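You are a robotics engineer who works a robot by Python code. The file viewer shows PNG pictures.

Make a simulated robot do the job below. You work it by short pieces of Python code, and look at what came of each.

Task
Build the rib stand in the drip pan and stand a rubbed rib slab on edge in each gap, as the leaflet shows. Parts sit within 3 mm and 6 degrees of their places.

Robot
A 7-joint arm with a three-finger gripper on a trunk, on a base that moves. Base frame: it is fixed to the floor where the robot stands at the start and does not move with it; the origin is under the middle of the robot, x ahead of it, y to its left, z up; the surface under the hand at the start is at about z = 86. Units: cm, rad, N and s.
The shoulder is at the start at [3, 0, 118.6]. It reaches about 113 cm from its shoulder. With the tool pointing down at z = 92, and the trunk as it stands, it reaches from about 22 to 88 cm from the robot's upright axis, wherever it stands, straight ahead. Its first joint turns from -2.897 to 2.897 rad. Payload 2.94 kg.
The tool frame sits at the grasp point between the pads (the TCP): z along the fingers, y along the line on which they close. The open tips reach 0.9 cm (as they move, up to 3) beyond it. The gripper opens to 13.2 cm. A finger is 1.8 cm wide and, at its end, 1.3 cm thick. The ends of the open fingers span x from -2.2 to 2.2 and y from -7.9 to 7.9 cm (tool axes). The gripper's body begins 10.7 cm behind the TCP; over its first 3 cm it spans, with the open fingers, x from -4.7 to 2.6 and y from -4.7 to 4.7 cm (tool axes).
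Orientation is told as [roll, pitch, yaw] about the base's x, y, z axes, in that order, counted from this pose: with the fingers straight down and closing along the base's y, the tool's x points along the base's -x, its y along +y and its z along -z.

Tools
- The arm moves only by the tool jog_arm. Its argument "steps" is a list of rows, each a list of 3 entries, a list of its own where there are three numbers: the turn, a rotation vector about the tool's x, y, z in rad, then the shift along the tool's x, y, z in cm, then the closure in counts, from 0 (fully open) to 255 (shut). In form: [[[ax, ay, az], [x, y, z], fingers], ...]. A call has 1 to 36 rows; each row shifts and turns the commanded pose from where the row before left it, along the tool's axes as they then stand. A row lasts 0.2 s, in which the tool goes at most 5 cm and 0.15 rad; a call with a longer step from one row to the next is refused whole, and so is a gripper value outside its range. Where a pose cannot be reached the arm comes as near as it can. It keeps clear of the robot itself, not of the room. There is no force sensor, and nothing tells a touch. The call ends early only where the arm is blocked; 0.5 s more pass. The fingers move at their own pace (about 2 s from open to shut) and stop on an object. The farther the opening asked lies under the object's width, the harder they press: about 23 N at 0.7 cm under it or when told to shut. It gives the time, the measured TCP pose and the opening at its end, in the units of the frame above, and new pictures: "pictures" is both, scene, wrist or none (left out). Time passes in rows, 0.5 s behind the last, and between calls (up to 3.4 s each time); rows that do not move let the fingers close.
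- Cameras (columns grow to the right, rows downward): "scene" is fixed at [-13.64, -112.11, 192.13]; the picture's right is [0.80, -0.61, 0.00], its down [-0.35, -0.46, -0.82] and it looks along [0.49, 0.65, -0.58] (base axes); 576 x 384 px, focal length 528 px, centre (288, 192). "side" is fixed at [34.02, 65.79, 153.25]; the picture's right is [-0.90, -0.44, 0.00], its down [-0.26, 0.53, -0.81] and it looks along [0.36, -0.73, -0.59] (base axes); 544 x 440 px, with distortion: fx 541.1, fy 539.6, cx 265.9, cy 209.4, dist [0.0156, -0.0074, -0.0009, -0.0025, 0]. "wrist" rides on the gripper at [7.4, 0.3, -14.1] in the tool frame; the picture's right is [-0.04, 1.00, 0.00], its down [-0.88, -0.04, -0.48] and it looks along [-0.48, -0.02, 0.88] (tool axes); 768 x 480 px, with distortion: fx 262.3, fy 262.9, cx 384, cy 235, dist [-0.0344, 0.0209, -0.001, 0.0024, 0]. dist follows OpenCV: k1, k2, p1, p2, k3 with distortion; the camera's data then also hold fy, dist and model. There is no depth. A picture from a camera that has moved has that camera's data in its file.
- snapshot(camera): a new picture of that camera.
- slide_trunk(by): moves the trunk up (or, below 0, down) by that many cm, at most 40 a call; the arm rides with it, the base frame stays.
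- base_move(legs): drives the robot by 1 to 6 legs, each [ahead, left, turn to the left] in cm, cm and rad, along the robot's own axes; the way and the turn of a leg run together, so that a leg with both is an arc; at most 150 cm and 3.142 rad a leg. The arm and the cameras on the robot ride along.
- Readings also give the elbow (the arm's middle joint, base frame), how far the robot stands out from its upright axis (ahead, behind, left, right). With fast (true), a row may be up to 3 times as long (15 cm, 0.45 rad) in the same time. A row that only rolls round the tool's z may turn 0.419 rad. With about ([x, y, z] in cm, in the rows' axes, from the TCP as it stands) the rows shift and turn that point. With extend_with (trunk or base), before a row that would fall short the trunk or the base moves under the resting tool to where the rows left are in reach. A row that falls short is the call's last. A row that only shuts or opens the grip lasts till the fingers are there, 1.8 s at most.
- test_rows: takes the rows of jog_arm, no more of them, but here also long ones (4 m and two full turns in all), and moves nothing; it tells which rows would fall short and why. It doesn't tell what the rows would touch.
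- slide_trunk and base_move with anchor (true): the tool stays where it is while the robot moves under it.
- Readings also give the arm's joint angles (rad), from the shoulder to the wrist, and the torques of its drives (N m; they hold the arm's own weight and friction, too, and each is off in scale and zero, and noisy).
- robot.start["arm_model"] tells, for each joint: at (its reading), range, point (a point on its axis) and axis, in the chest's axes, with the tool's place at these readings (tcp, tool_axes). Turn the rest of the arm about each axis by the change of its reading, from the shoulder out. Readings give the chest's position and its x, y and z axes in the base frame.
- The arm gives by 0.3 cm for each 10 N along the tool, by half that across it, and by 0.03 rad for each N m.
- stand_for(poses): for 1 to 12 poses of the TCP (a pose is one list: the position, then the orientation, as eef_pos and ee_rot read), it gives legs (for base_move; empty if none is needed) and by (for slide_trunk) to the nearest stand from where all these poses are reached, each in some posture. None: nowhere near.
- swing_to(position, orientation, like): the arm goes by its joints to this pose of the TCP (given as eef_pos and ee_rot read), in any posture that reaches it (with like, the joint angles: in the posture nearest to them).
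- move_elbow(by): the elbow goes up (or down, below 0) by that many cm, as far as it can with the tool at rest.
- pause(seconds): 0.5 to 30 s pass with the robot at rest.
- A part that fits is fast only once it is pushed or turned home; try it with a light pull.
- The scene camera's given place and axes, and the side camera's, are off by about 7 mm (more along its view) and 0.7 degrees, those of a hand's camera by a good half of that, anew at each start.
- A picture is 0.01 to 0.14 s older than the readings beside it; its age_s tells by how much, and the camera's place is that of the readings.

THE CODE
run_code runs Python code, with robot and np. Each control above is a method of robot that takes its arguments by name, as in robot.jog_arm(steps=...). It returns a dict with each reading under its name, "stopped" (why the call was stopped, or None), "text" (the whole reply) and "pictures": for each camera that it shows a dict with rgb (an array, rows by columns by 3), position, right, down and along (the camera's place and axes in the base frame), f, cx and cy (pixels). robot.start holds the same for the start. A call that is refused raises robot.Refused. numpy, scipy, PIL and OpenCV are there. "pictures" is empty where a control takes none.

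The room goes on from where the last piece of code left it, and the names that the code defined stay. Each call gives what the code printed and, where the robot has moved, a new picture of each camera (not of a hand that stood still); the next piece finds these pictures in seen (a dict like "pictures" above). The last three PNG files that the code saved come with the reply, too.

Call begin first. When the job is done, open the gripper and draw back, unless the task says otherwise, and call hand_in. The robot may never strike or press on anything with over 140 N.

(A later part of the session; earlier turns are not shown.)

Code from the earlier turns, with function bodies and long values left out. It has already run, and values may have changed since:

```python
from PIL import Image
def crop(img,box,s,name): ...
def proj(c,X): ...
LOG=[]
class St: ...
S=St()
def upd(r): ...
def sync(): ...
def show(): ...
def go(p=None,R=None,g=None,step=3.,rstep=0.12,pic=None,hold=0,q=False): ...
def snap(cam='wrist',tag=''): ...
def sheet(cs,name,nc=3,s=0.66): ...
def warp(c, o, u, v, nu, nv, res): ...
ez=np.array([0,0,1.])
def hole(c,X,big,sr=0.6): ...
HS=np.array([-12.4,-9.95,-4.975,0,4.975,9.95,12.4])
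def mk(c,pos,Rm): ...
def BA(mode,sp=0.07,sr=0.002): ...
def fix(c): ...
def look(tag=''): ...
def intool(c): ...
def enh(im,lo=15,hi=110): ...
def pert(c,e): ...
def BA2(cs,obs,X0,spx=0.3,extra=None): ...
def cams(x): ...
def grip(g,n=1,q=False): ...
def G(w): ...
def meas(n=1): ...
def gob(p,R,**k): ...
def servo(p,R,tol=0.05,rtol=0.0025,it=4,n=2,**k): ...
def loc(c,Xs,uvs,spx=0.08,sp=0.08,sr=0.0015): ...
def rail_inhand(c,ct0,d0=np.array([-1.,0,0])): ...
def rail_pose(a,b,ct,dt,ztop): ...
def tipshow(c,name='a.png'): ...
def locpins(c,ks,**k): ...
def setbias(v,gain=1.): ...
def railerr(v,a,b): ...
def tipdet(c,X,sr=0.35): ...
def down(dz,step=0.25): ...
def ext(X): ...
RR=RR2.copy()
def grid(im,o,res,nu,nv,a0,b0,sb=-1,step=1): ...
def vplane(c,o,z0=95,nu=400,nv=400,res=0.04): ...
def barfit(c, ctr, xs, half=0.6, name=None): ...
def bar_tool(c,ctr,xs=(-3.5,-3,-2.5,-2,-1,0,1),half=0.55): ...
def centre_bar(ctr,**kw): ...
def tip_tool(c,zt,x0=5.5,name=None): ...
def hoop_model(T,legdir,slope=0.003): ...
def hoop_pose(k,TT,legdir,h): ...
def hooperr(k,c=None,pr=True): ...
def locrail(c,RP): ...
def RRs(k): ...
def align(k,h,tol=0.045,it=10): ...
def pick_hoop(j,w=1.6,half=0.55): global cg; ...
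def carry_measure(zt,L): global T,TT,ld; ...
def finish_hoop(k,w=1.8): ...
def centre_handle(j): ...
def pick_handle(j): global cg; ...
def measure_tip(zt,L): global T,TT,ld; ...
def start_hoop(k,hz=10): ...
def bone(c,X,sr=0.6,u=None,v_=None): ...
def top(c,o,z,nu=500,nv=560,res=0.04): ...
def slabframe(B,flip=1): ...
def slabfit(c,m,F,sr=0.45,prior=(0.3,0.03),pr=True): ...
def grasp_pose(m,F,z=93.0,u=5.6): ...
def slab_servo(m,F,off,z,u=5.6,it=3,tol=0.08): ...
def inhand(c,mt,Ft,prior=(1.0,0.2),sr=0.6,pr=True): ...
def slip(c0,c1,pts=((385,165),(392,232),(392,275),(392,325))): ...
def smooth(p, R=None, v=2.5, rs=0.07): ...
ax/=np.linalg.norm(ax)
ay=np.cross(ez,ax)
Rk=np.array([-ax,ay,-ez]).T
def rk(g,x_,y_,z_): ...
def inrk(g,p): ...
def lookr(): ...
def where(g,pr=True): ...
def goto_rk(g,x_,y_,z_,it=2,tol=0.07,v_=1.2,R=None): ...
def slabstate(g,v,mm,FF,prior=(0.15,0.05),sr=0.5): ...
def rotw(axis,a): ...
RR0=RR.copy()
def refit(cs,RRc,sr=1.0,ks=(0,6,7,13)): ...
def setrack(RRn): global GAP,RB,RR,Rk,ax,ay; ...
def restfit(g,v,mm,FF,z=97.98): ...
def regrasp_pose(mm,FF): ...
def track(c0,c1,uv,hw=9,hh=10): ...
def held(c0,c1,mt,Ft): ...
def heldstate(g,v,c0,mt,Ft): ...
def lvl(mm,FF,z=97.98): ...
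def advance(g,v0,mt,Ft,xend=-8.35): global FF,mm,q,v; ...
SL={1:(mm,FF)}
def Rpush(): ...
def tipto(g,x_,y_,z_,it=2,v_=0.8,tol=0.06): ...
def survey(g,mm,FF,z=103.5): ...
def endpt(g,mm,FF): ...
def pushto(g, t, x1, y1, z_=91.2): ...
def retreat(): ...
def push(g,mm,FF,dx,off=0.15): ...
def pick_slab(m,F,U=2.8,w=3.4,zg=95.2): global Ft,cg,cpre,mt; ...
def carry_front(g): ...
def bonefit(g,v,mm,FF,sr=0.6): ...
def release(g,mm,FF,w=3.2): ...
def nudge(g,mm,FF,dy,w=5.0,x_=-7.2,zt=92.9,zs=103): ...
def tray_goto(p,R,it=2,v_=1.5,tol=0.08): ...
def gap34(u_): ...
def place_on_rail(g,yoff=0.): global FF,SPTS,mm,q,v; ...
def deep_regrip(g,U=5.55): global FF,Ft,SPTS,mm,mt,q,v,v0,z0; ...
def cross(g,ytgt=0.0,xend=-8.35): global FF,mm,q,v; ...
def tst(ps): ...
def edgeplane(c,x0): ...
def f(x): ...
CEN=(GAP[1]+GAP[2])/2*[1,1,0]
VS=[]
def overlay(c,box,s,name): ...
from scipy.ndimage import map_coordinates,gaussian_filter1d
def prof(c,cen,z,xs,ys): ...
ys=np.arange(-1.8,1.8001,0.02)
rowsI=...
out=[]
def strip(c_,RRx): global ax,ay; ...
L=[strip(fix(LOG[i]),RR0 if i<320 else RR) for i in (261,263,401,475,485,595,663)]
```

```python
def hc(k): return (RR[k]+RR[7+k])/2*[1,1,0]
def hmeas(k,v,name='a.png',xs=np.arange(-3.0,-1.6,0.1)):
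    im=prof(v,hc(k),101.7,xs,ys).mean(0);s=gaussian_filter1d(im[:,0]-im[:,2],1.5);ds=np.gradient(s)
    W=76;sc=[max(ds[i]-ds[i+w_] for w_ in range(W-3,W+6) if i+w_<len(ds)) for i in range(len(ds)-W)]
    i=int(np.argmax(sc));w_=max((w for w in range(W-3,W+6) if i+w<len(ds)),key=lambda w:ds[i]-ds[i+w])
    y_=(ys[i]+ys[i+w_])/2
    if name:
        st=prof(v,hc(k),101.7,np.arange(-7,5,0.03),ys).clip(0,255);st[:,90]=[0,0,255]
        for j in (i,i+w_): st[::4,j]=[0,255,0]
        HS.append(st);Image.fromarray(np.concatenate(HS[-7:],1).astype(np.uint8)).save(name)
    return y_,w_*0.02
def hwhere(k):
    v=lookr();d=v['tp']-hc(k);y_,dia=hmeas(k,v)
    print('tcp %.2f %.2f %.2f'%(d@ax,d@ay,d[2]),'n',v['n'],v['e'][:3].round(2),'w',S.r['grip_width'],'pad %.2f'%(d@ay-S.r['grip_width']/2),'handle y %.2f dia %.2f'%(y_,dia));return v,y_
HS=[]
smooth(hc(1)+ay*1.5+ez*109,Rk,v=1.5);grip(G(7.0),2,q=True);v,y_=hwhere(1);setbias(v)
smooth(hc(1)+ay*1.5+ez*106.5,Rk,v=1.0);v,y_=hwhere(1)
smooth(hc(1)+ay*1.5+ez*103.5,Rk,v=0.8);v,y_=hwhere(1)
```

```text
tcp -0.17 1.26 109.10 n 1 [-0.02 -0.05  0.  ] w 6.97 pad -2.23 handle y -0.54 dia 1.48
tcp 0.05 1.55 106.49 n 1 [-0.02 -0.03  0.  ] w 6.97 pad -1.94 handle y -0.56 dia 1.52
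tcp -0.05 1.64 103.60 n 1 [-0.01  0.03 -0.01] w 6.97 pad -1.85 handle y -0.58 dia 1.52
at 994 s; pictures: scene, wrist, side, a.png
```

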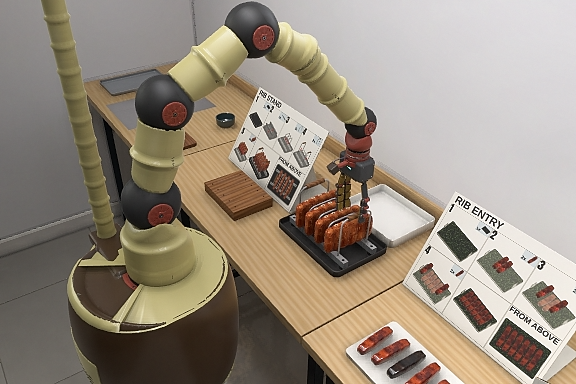

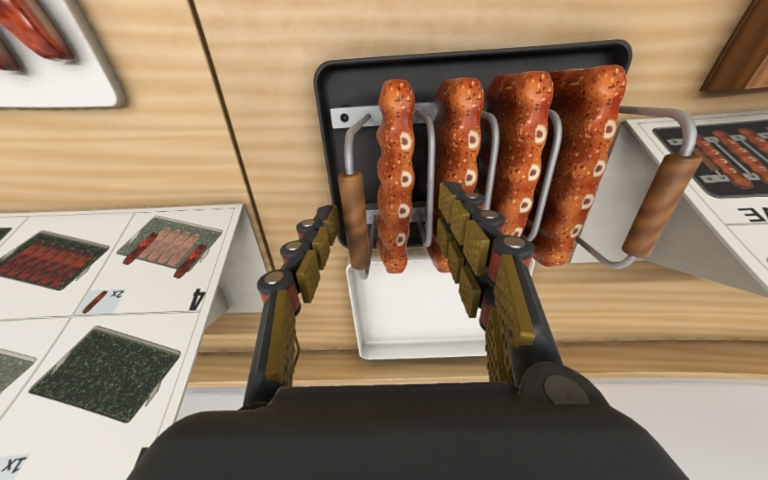

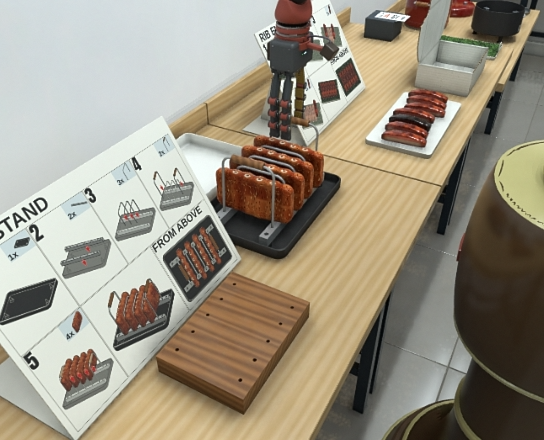

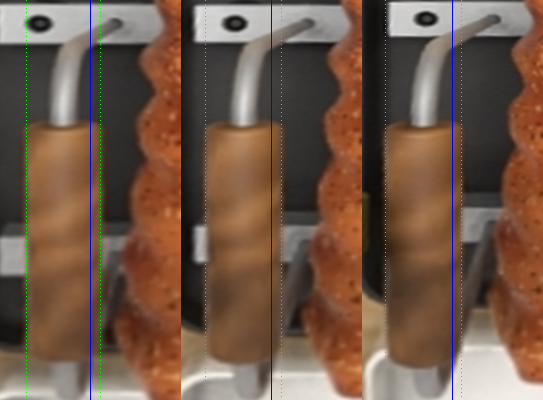

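```python
for w in (6.1,5.7,5.3,4.9):
    grip(G(w),3,q=True);v,y_=hwhere(1);print(S.r['joint torques'])
    if y_>-0.02: break
grip(G(6.0),4,q=True);v,y_=hwhere(1)
```

```text
tcp -0.06 1.66 103.64 n 1 [-0.01  0.03 -0.01] w 6.08 pad -1.38 handle y -0.58 dia 1.52
[0.38, -24.75, -21.95, -10.11, -0.05, 0.06, -0.01]
tcp -0.11 1.56 103.57 n 1 [-0.12 -0.04 -0.  ] w 5.68 pad -1.28 handle y -0.58 dia 1.52
[0.57, -24.37, -22.2, -10.29, 0.01, 0.08, 0.0]
tcp -0.10 1.60 103.60 n 1 [-0.13 -0.03 -0.  ] w 5.28 pad -1.04 handle y -0.34 dia 1.52
[0.44, -24.24, -21.92, -10.26, -0.03, 0.05, 0.0]
tcp -0.07 1.61 103.60 n 1 [-0.08 -0.02 -0.  ] w 4.86 pad -0.82 handle y -0.02 dia 1.52
[0.32, -24.74, -21.88, -10.09, -0.04, 0.0, -0.02]
tcp -0.09 1.64 103.64 n 1 [-0.09 -0.02 -0.  ] w 5.98 pad -1.35 handle y -0.02 dia 1.52
at 1000 s; pictures: scene, wrist, side, a.png
```

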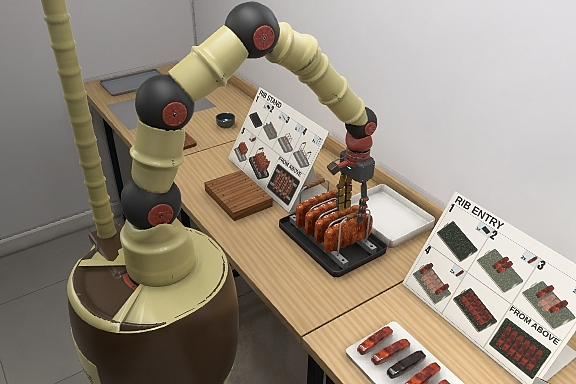

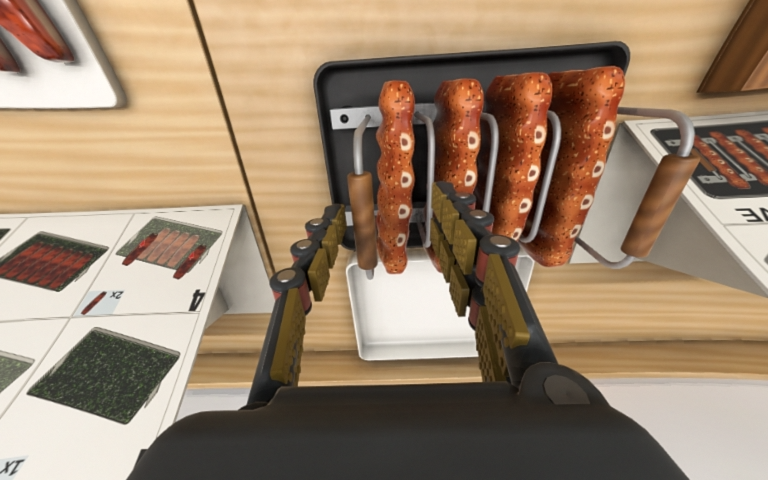

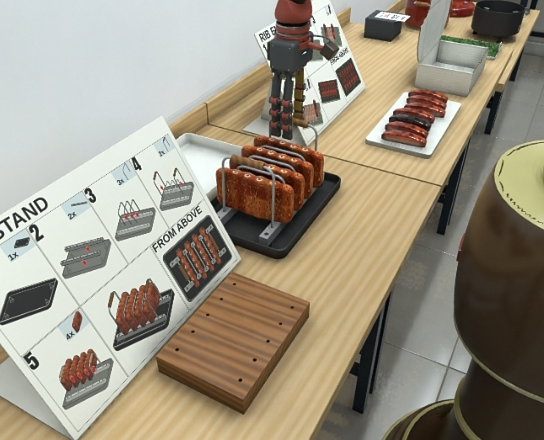

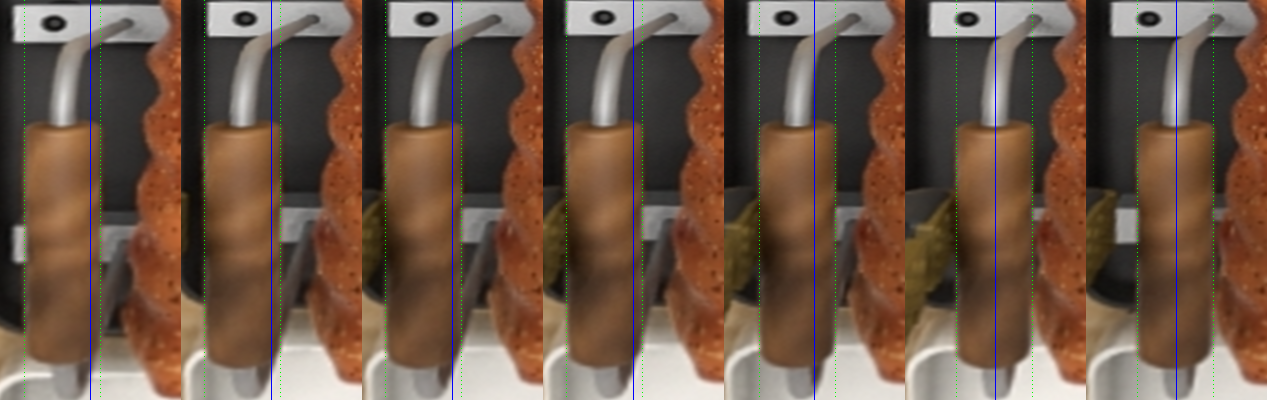

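```python
robot.pause(seconds=4);v,y_=hwhere(1)
go(S.cp+[0,0,5.5],step=1.0,hold=1,q=True);v,y_=hwhere(1)
S.g=G(4.4)
smooth(hc(5)+ay*0.5+ez*109,Rk,v=1.5);v,y_=hwhere(5);setbias(v)
smooth(hc(5)+ay*0.5+ez*106.5,Rk,v=1.0);v,y_=hwhere(5);setbias(v)
smooth(hc(5)+ay*0.5+ez*103.5,Rk,v=0.8);v,y_=hwhere(5)
```

```text
tcp -0.09 1.64 103.64 n 1 [-0.09 -0.02 -0.  ] w 5.98 pad -1.35 handle y -0.02 dia 1.52
tcp 0.01 1.51 109.12 n 1 [-0.05  0.01 -0.  ] w 6.01 pad -1.49 handle y -0.03 dia 1.50
tcp 0.03 0.49 109.04 n 2 [ 0.06 -0.05 -0.03] w 4.4 pad -1.71 handle y -0.51 dia 1.46
tcp 0.00 0.42 106.56 n 2 [-0.05 -0.13 -0.02] w 4.4 pad -1.78 handle y -0.51 dia 1.46
tcp 0.06 0.68 103.44 n 2 [-0.06  0.01  0.01] w 4.37 pad -1.50 handle y -0.53 dia 1.46
at 1014 s; pictures: scene, wrist, side, a.png
```

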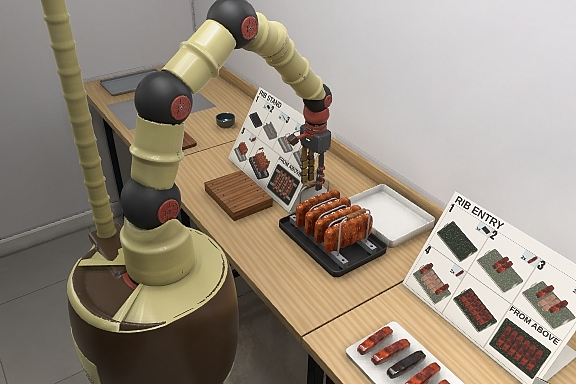

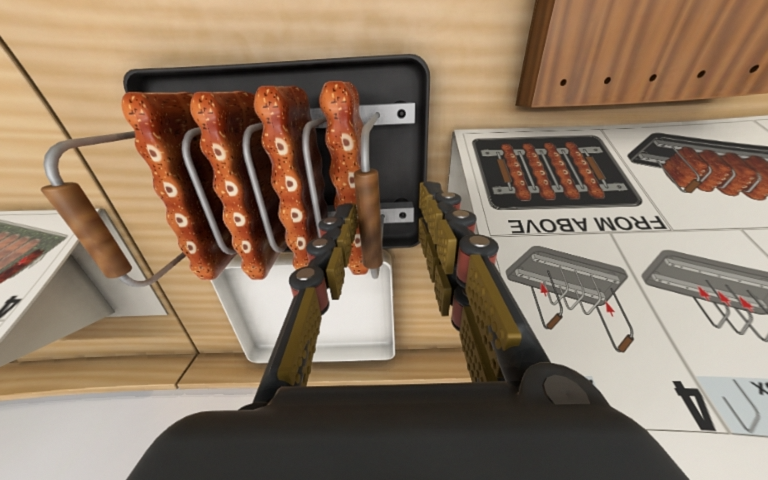

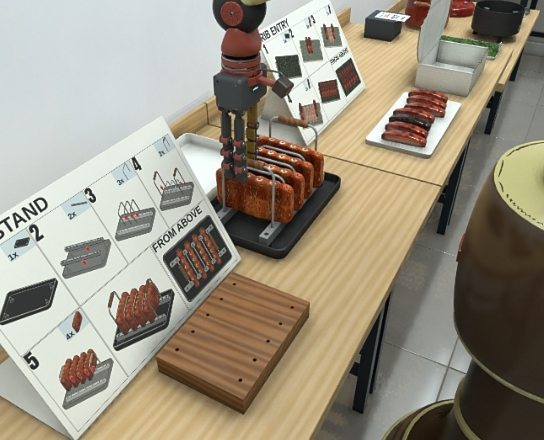

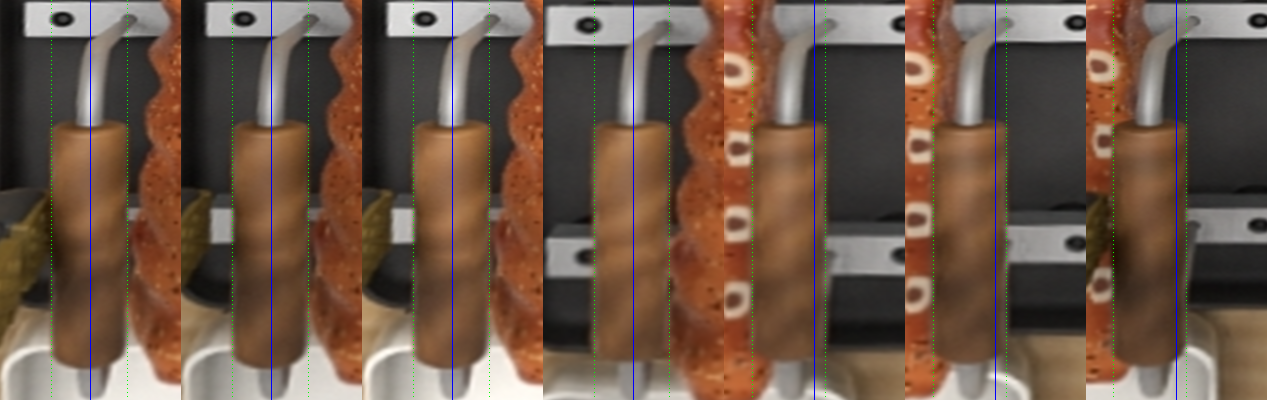

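```python
for w in (4.0,3.65,3.3,2.95):
    grip(G(w),3,q=True);v,y_=hwhere(5);print(S.r['joint torques'])
    if y_>-0.1: break
grip(G(4.4),4,q=True);robot.pause(seconds=2);v,y_=hwhere(5)
```

```text
tcp 0.04 0.70 103.54 n 2 [-0.04 -0.04 -0.09] w 3.98 pad -1.29 handle y -0.53 dia 1.46
[0.72, -25.68, -22.26, -10.27, -0.02, 0.01, -0.02]
tcp 0.03 0.63 103.44 n 2 [ 0.01 -0.01  0.  ] w 3.67 pad -1.20 handle y -0.45 dia 1.46
[0.34, -26.14, -22.39, -10.04, -0.03, 0.0, -0.01]
tcp 0.02 0.67 103.52 n 2 [ 0.05 -0.1  -0.01] w 3.27 pad -0.97 handle y -0.33 dia 1.62
[0.31, -25.46, -22.57, -10.52, -0.08, 0.09, 0.0]
tcp 0.04 0.65 103.56 n 1 [ 0.04 -0.07 -0.  ] w 3.01 pad -0.85 handle y 0.52 dia 1.48
[0.23, -25.83, -22.3, -10.12, 0.0, 0.03, -0.03]
tcp 0.02 0.67 103.48 n 1 [ 0.05 -0.05  0.  ] w 4.43 pad -1.54 handle y 0.57 dia 1.50
at 1021 s; pictures: scene, wrist, side, a.png
```

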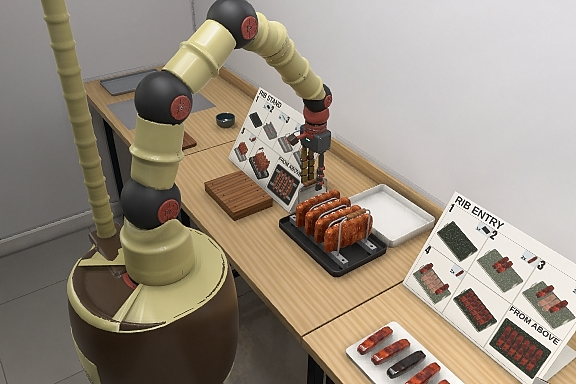

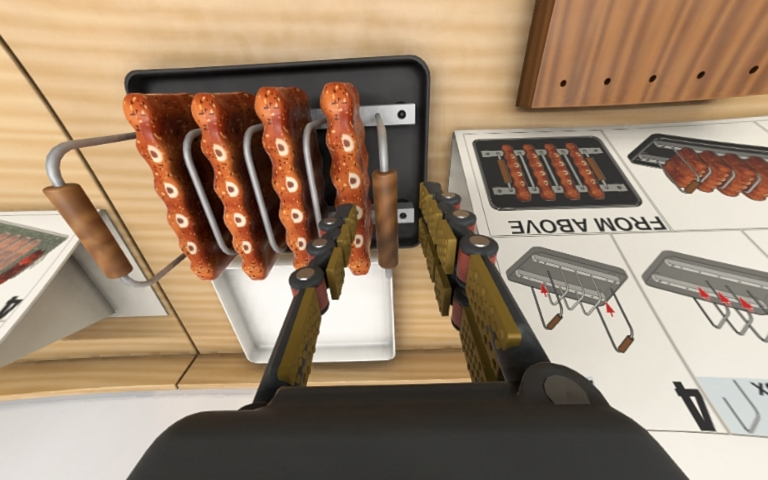

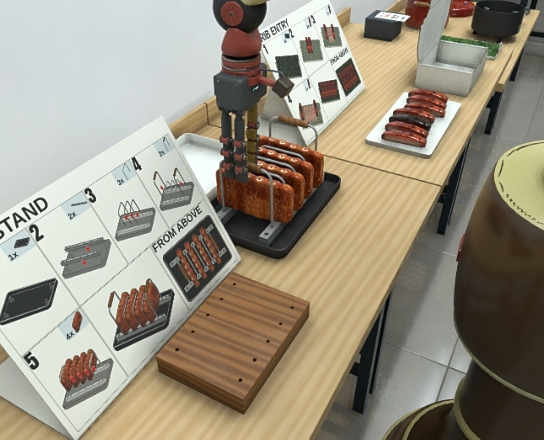

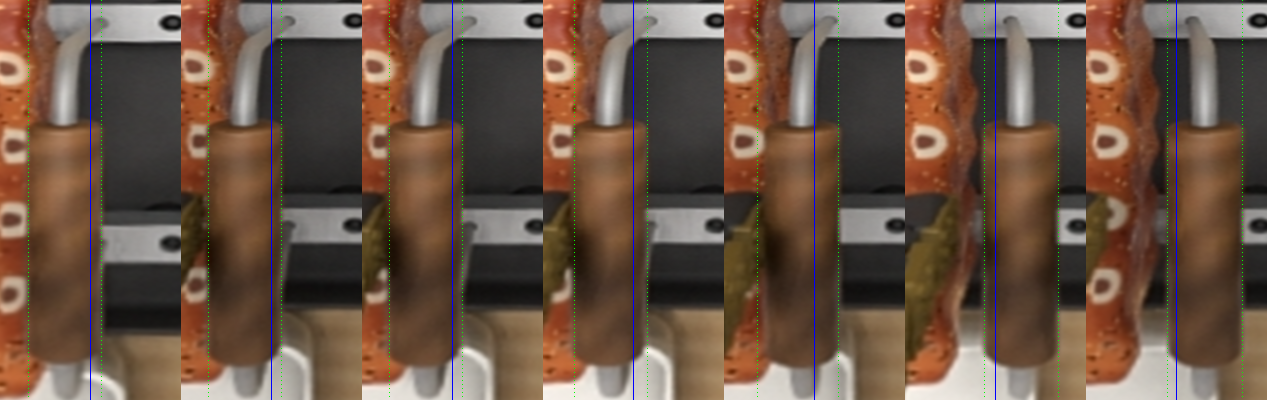

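```python
def centre_on(k,yt=0.0,z=103.5,it=8):
    for i in range(it):
        v,y_=hwhere(k);d=v['tp']-hc(k);e=d@ay-yt
        if abs(e)<0.04: break
        go(S.cp-ay*e*0.7,step=0.2,hold=1,q=True)
    return v,y_
v,y_=centre_on(5)
for w in (3.2,2.8,2.44,2.08,1.72):
    grip(G(w),4,q=True);v,y_=hwhere(5)
robot.pause(seconds=2);v,y_=hwhere(5)
```

```text
tcp 0.02 0.67 103.48 n 1 [ 0.05 -0.05  0.  ] w 4.43 pad -1.54 handle y 0.57 dia 1.50
tcp 0.07 0.19 103.53 n 1 [-0.07 -0.02 -0.01] w 4.43 pad -2.03 handle y 0.57 dia 1.50
tcp 0.03 -0.01 103.56 n 1 [ 0.   -0.09 -0.01] w 4.43 pad -2.23 handle y 0.57 dia 1.50
tcp 0.02 -0.04 103.59 n 1 [-0.03 -0.07 -0.01] w 3.2 pad -1.64 handle y 0.57 dia 1.50
tcp 0.01 -0.01 103.49 n 1 [-0.06 -0.04 -0.01] w 2.79 pad -1.41 handle y 0.56 dia 1.48
tcp 0.05 -0.03 103.52 n 1 [-0.17 -0.09 -0.02] w 2.4 pad -1.23 handle y 0.42 dia 1.48
tcp 0.04 0.00 103.47 n 1 [-0.16 -0.09 -0.01] w 2.07 pad -1.03 handle y 0.05 dia 1.46
tcp 0.02 0.05 103.55 n 1 [-0.04 -0.07 -0.01] w 1.7 pad -0.80 handle y 0.01 dia 1.46
tcp 0.02 0.05 103.55 n 1 [-0.04 -0.07 -0.01] w 1.7 pad -0.80 handle y 0.03 dia 1.46
at 1031 s; pictures: scene, wrist, side, a.png
```

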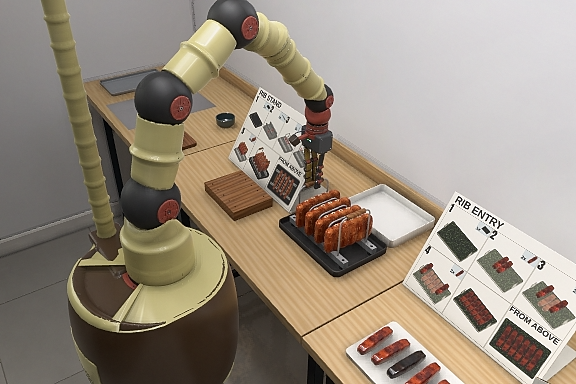

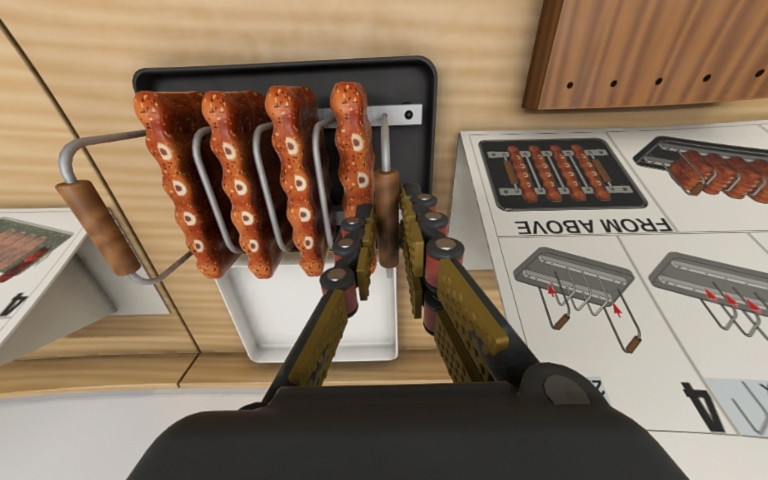

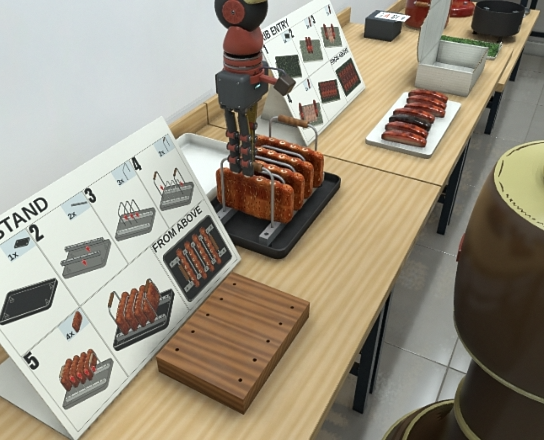

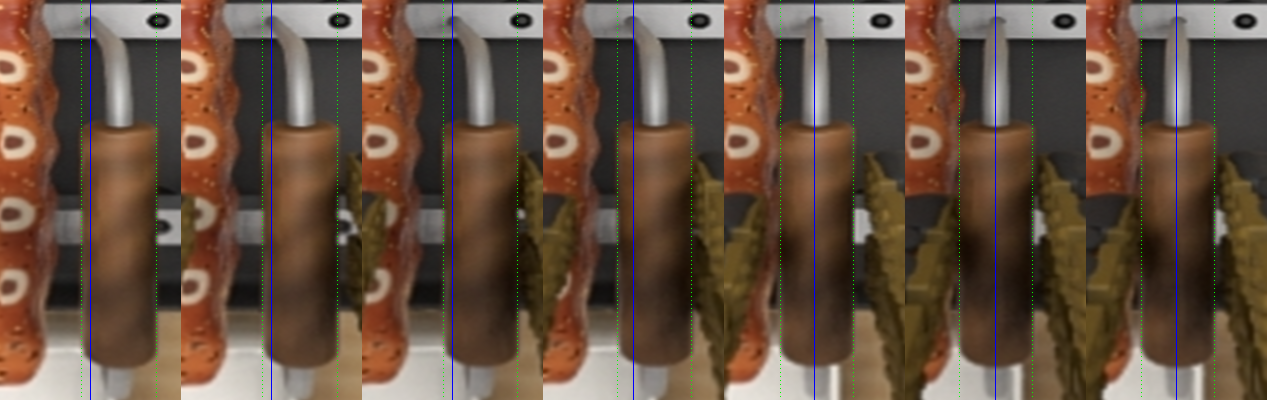

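```python
grip(G(2.3),4,q=True);v,y_=hwhere(5)
grip(G(3.6),4,q=True);robot.pause(seconds=4);v,y_=hwhere(5)
go(S.cp+[0,0,5.5],step=0.8,hold=1,q=True);v,y_=hwhere(5)
grip(0,2,q=True)
VS=[]
for dx,dy,z in ((5,0,109),(3,5,109.5),(3,-5,109.5),(-6,0,109)):
    smooth(CEN+ax*dx+ay*dy+ez*z,Rk,v=1.5);robot.pause(seconds=0.5);v=lookr();VS.append(v);print(dx,dy,'n',v['n'],v['e'].round(3))
    for k in range(4):
        try: restfit(k,v,*SL[k])
        except Exception as e: print('no fit',e)
Image.fromarray(np.concatenate([strip(v_,RR) for v_ in VS],0).astype(np.uint8)).save('b.png')
```

```text
tcp 0.01 -0.01 103.61 n 1 [-0.02 -0.04 -0.  ] w 2.3 pad -1.16 handle y 0.05 dia 1.46
tcp 0.06 -0.01 103.52 n 2 [-0.06 -0.05 -0.01] w 3.61 pad -1.81 handle y 0.03 dia 1.46
tcp 0.08 -0.03 109.10 n 2 [-0.04 -0.08 -0.03] w 3.61 pad -1.83 handle y 0.03 dia 1.46
5 0 n 1 [-0.046 -0.098 -0.041 -0.001  0.001  0.   ]
   slab bones [-0.273  0.49  97.987] yaw -0.059 noseup -0.000
   slab bones [-0.131  0.518 97.984] yaw -0.045 noseup -0.000
   slab bones [-0.285  0.474 97.979] yaw -0.016 noseup -0.000
   slab bones [-0.356  0.527 97.982] yaw 0.008 noseup -0.000
3 5 n 0 [0. 0. 0. 0. 0. 0.]
   slab bones [-0.259  0.546 97.991] yaw -0.061 noseup 0.000
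   slab bones [-0.117  0.57  97.993] yaw -0.046 noseup 0.000
   slab bones [-0.267  0.518 97.985] yaw -0.017 noseup 0.000
   slab bones [-0.329  0.536 97.988] yaw 0.009 noseup 0.000
3 -5 n 0 [0. 0. 0. 0. 0. 0.]
   slab bones [-0.242  0.537 97.982] yaw -0.060 noseup -0.000
   slab bones [-0.097  0.563 97.98 ] yaw -0.047 noseup -0.000
   slab bones [-0.251  0.503 97.983] yaw -0.015 noseup -0.000
   slab bones [-0.338  0.536 97.99 ] yaw 0.004 noseup -0.000
-6 0 n 4 [ 0.055 -0.043 -0.061  0.001  0.    -0.001]
   slab bones [-0.308  0.511 97.974] yaw -0.066 noseup -0.001
   slab bones [-0.164  0.536 97.975] yaw -0.049 noseup -0.001
   slab bones [-0.308  0.49  97.975] yaw -0.016 noseup -0.001
   slab bones [-0.357  0.525 97.984] yaw 0.016 noseup 0.001
at 1053 s; pictures: scene, wrist, side, a.png, b.png
```

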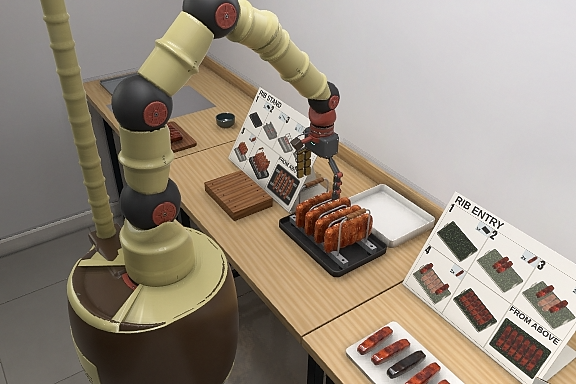

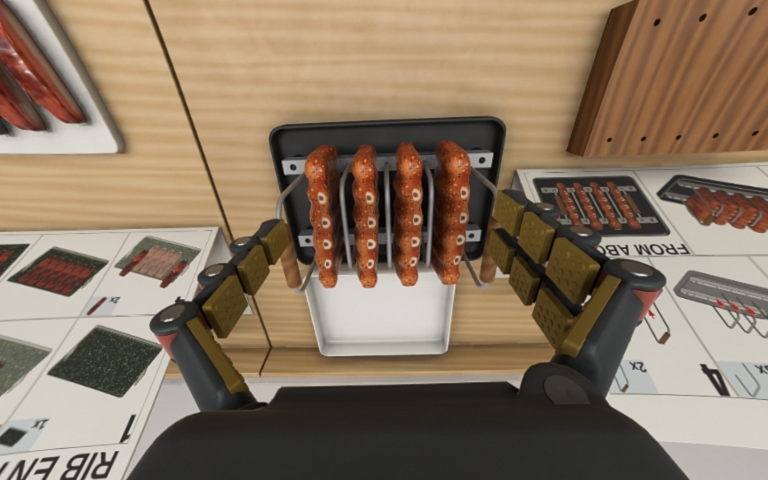

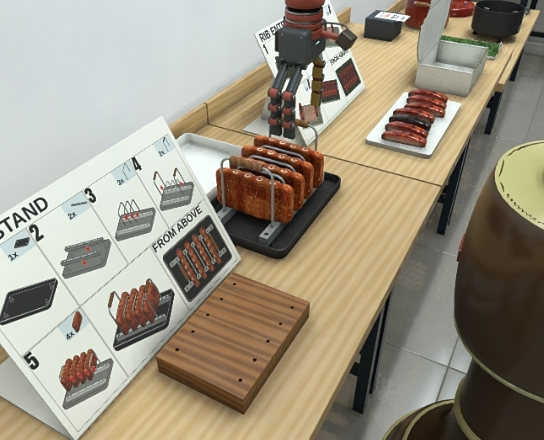

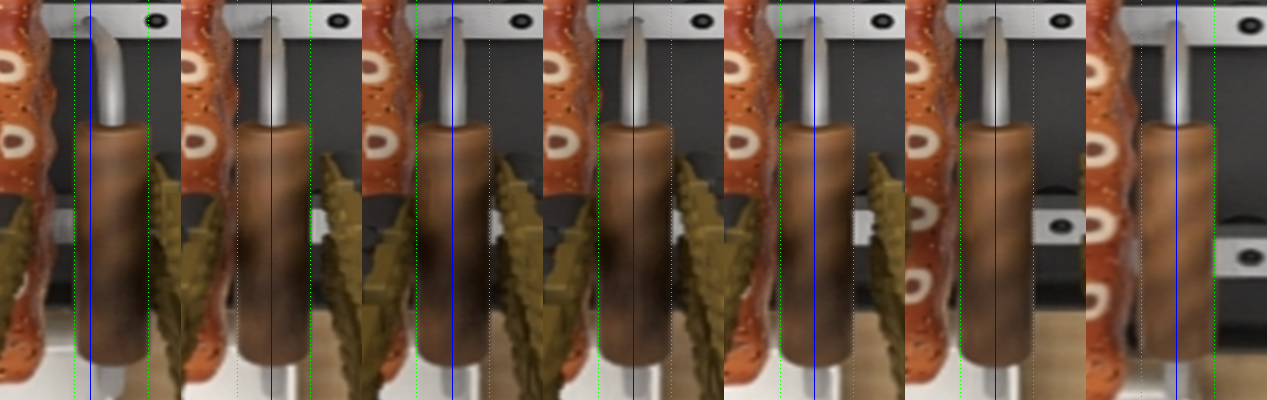

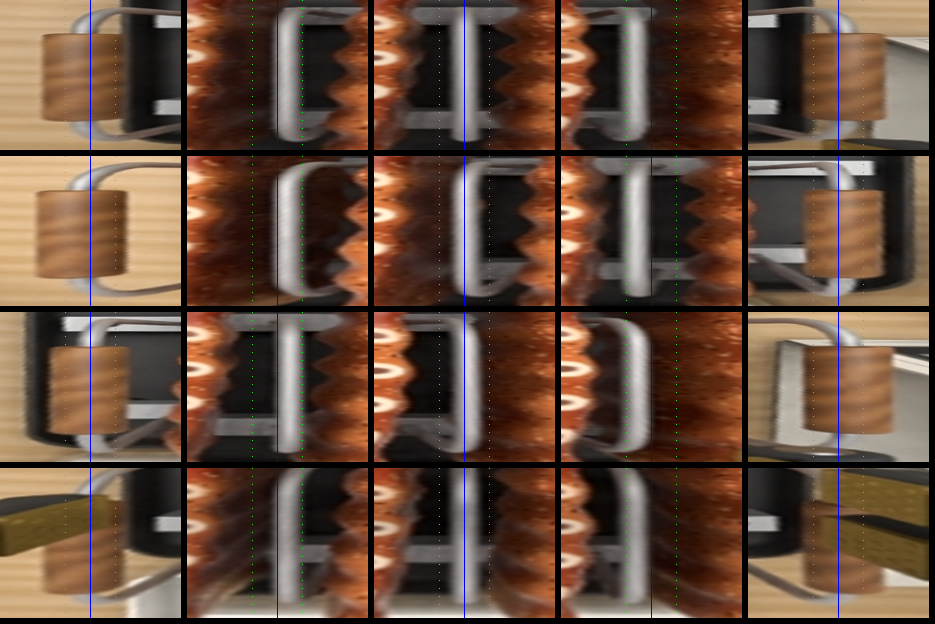

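```python
smooth([62,-19,120],Rk,v=2);robot.pause(seconds=5)
v=lookr();show();print(v['n'])
for k in range(4):
    try: restfit(k,v,*SL[k])
    except Exception as e: print('no fit',e)
crop(v['rgb'],(264,140,584,320),3.6,'a.png')
cD=snap('side');crop(cD['rgb'],(150,90,370,280),4.5,'b.png')
c0=robot.start['pictures']['scene']['rgb'];cS=snap('scene')
Image.fromarray(np.concatenate([c0,cS['rgb']],0)).resize((864,1152),Image.BICUBIC).save('c.png')
```

```text
t 1054.9 pos [ 61.86 -18.79 120.02] rpy [-0.002, 0.001, -0.03] w 13.16 | err [-0.427 -0.051 -0.03 ] [-0.004 -0.002  0.004]
2
   slab bones [-0.307  0.525 97.978] yaw -0.062 noseup -0.000
   slab bones [-0.165  0.577 97.978] yaw -0.047 noseup -0.000
   slab bones [-0.31   0.531 97.978] yaw -0.014 noseup -0.000
   slab bones [-0.372  0.55  97.979] yaw 0.010 noseup -0.000
at 1060 s; pictures: scene, wrist, side, a.png, b.png, c.png
```

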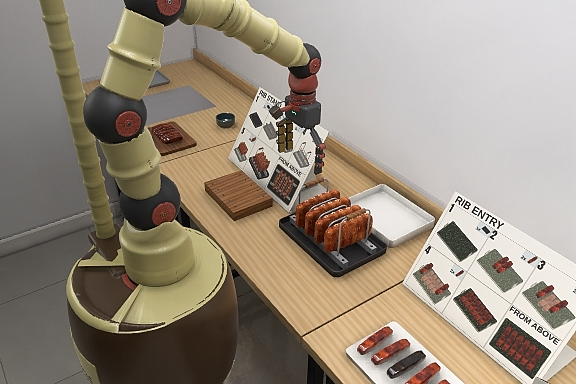

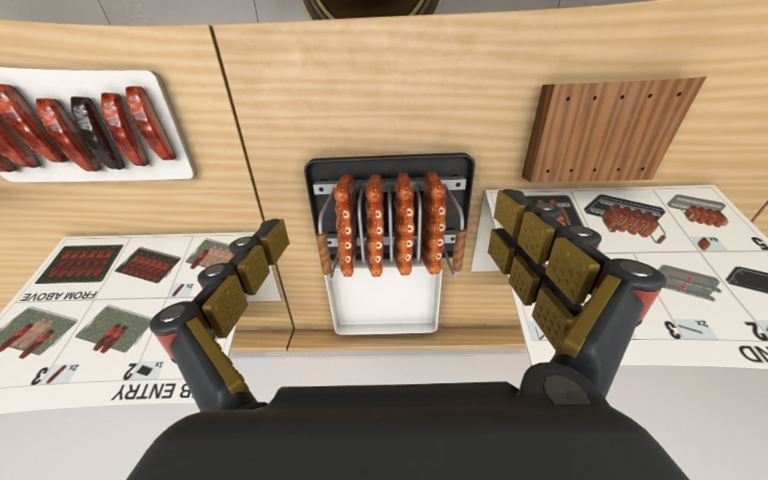

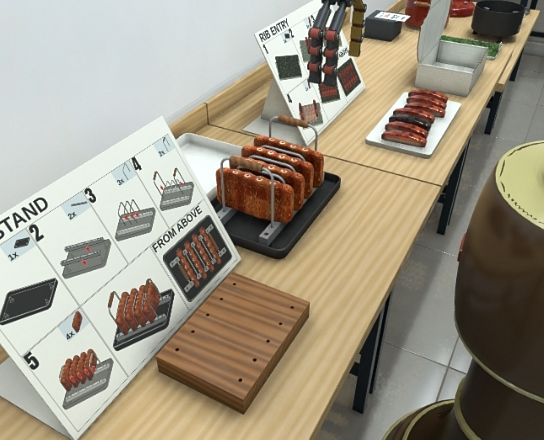

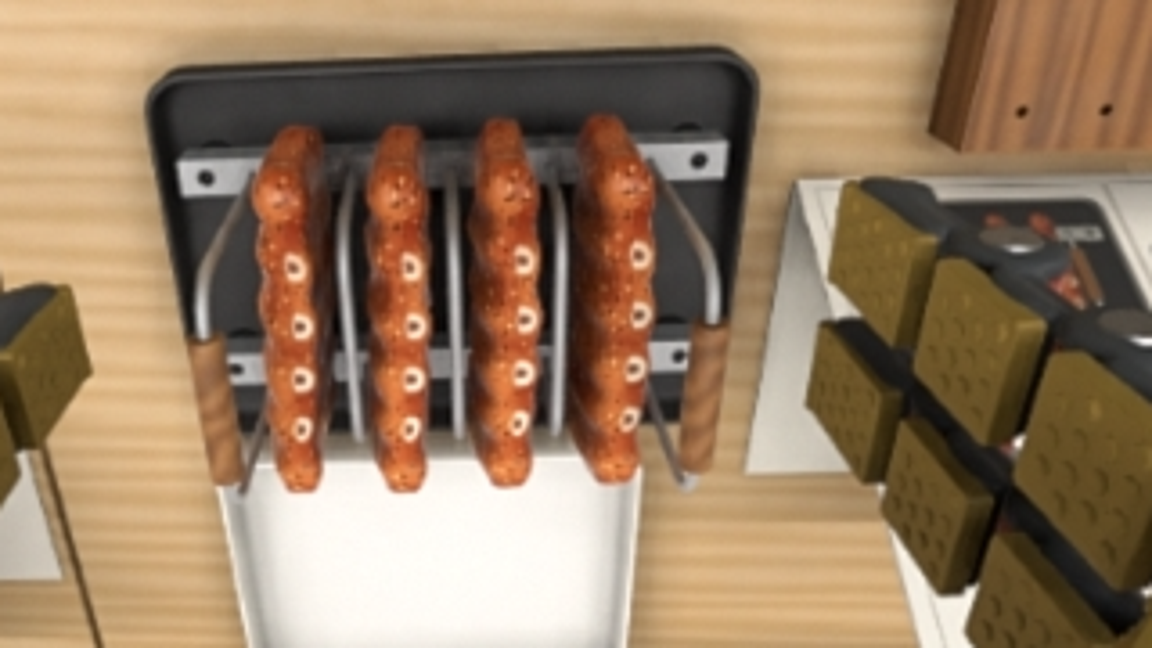

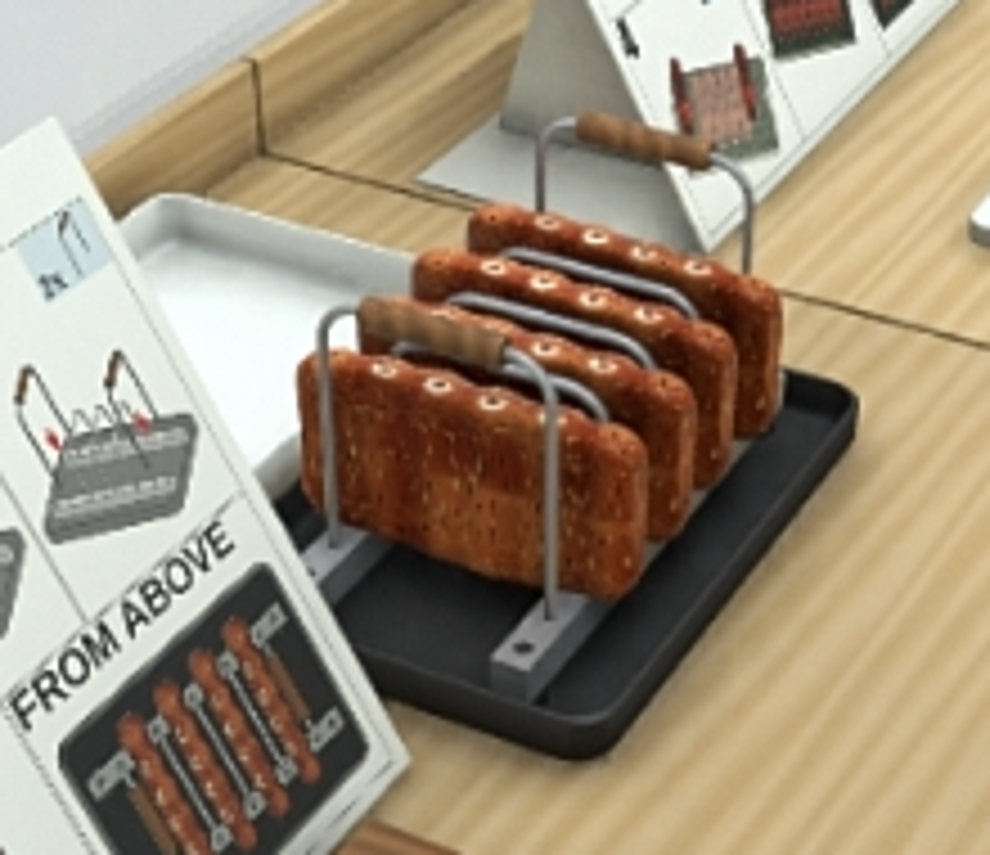

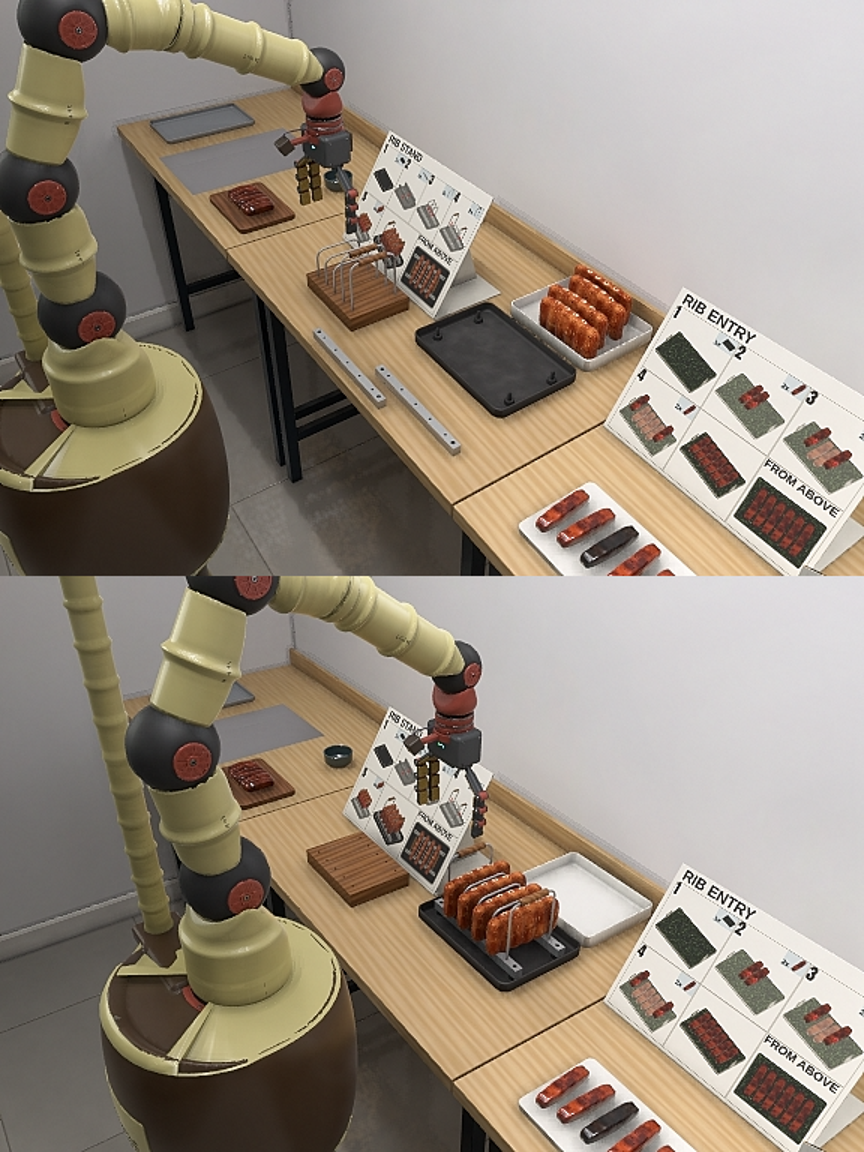

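Request:
hand_in()

```text
Handed in.
```

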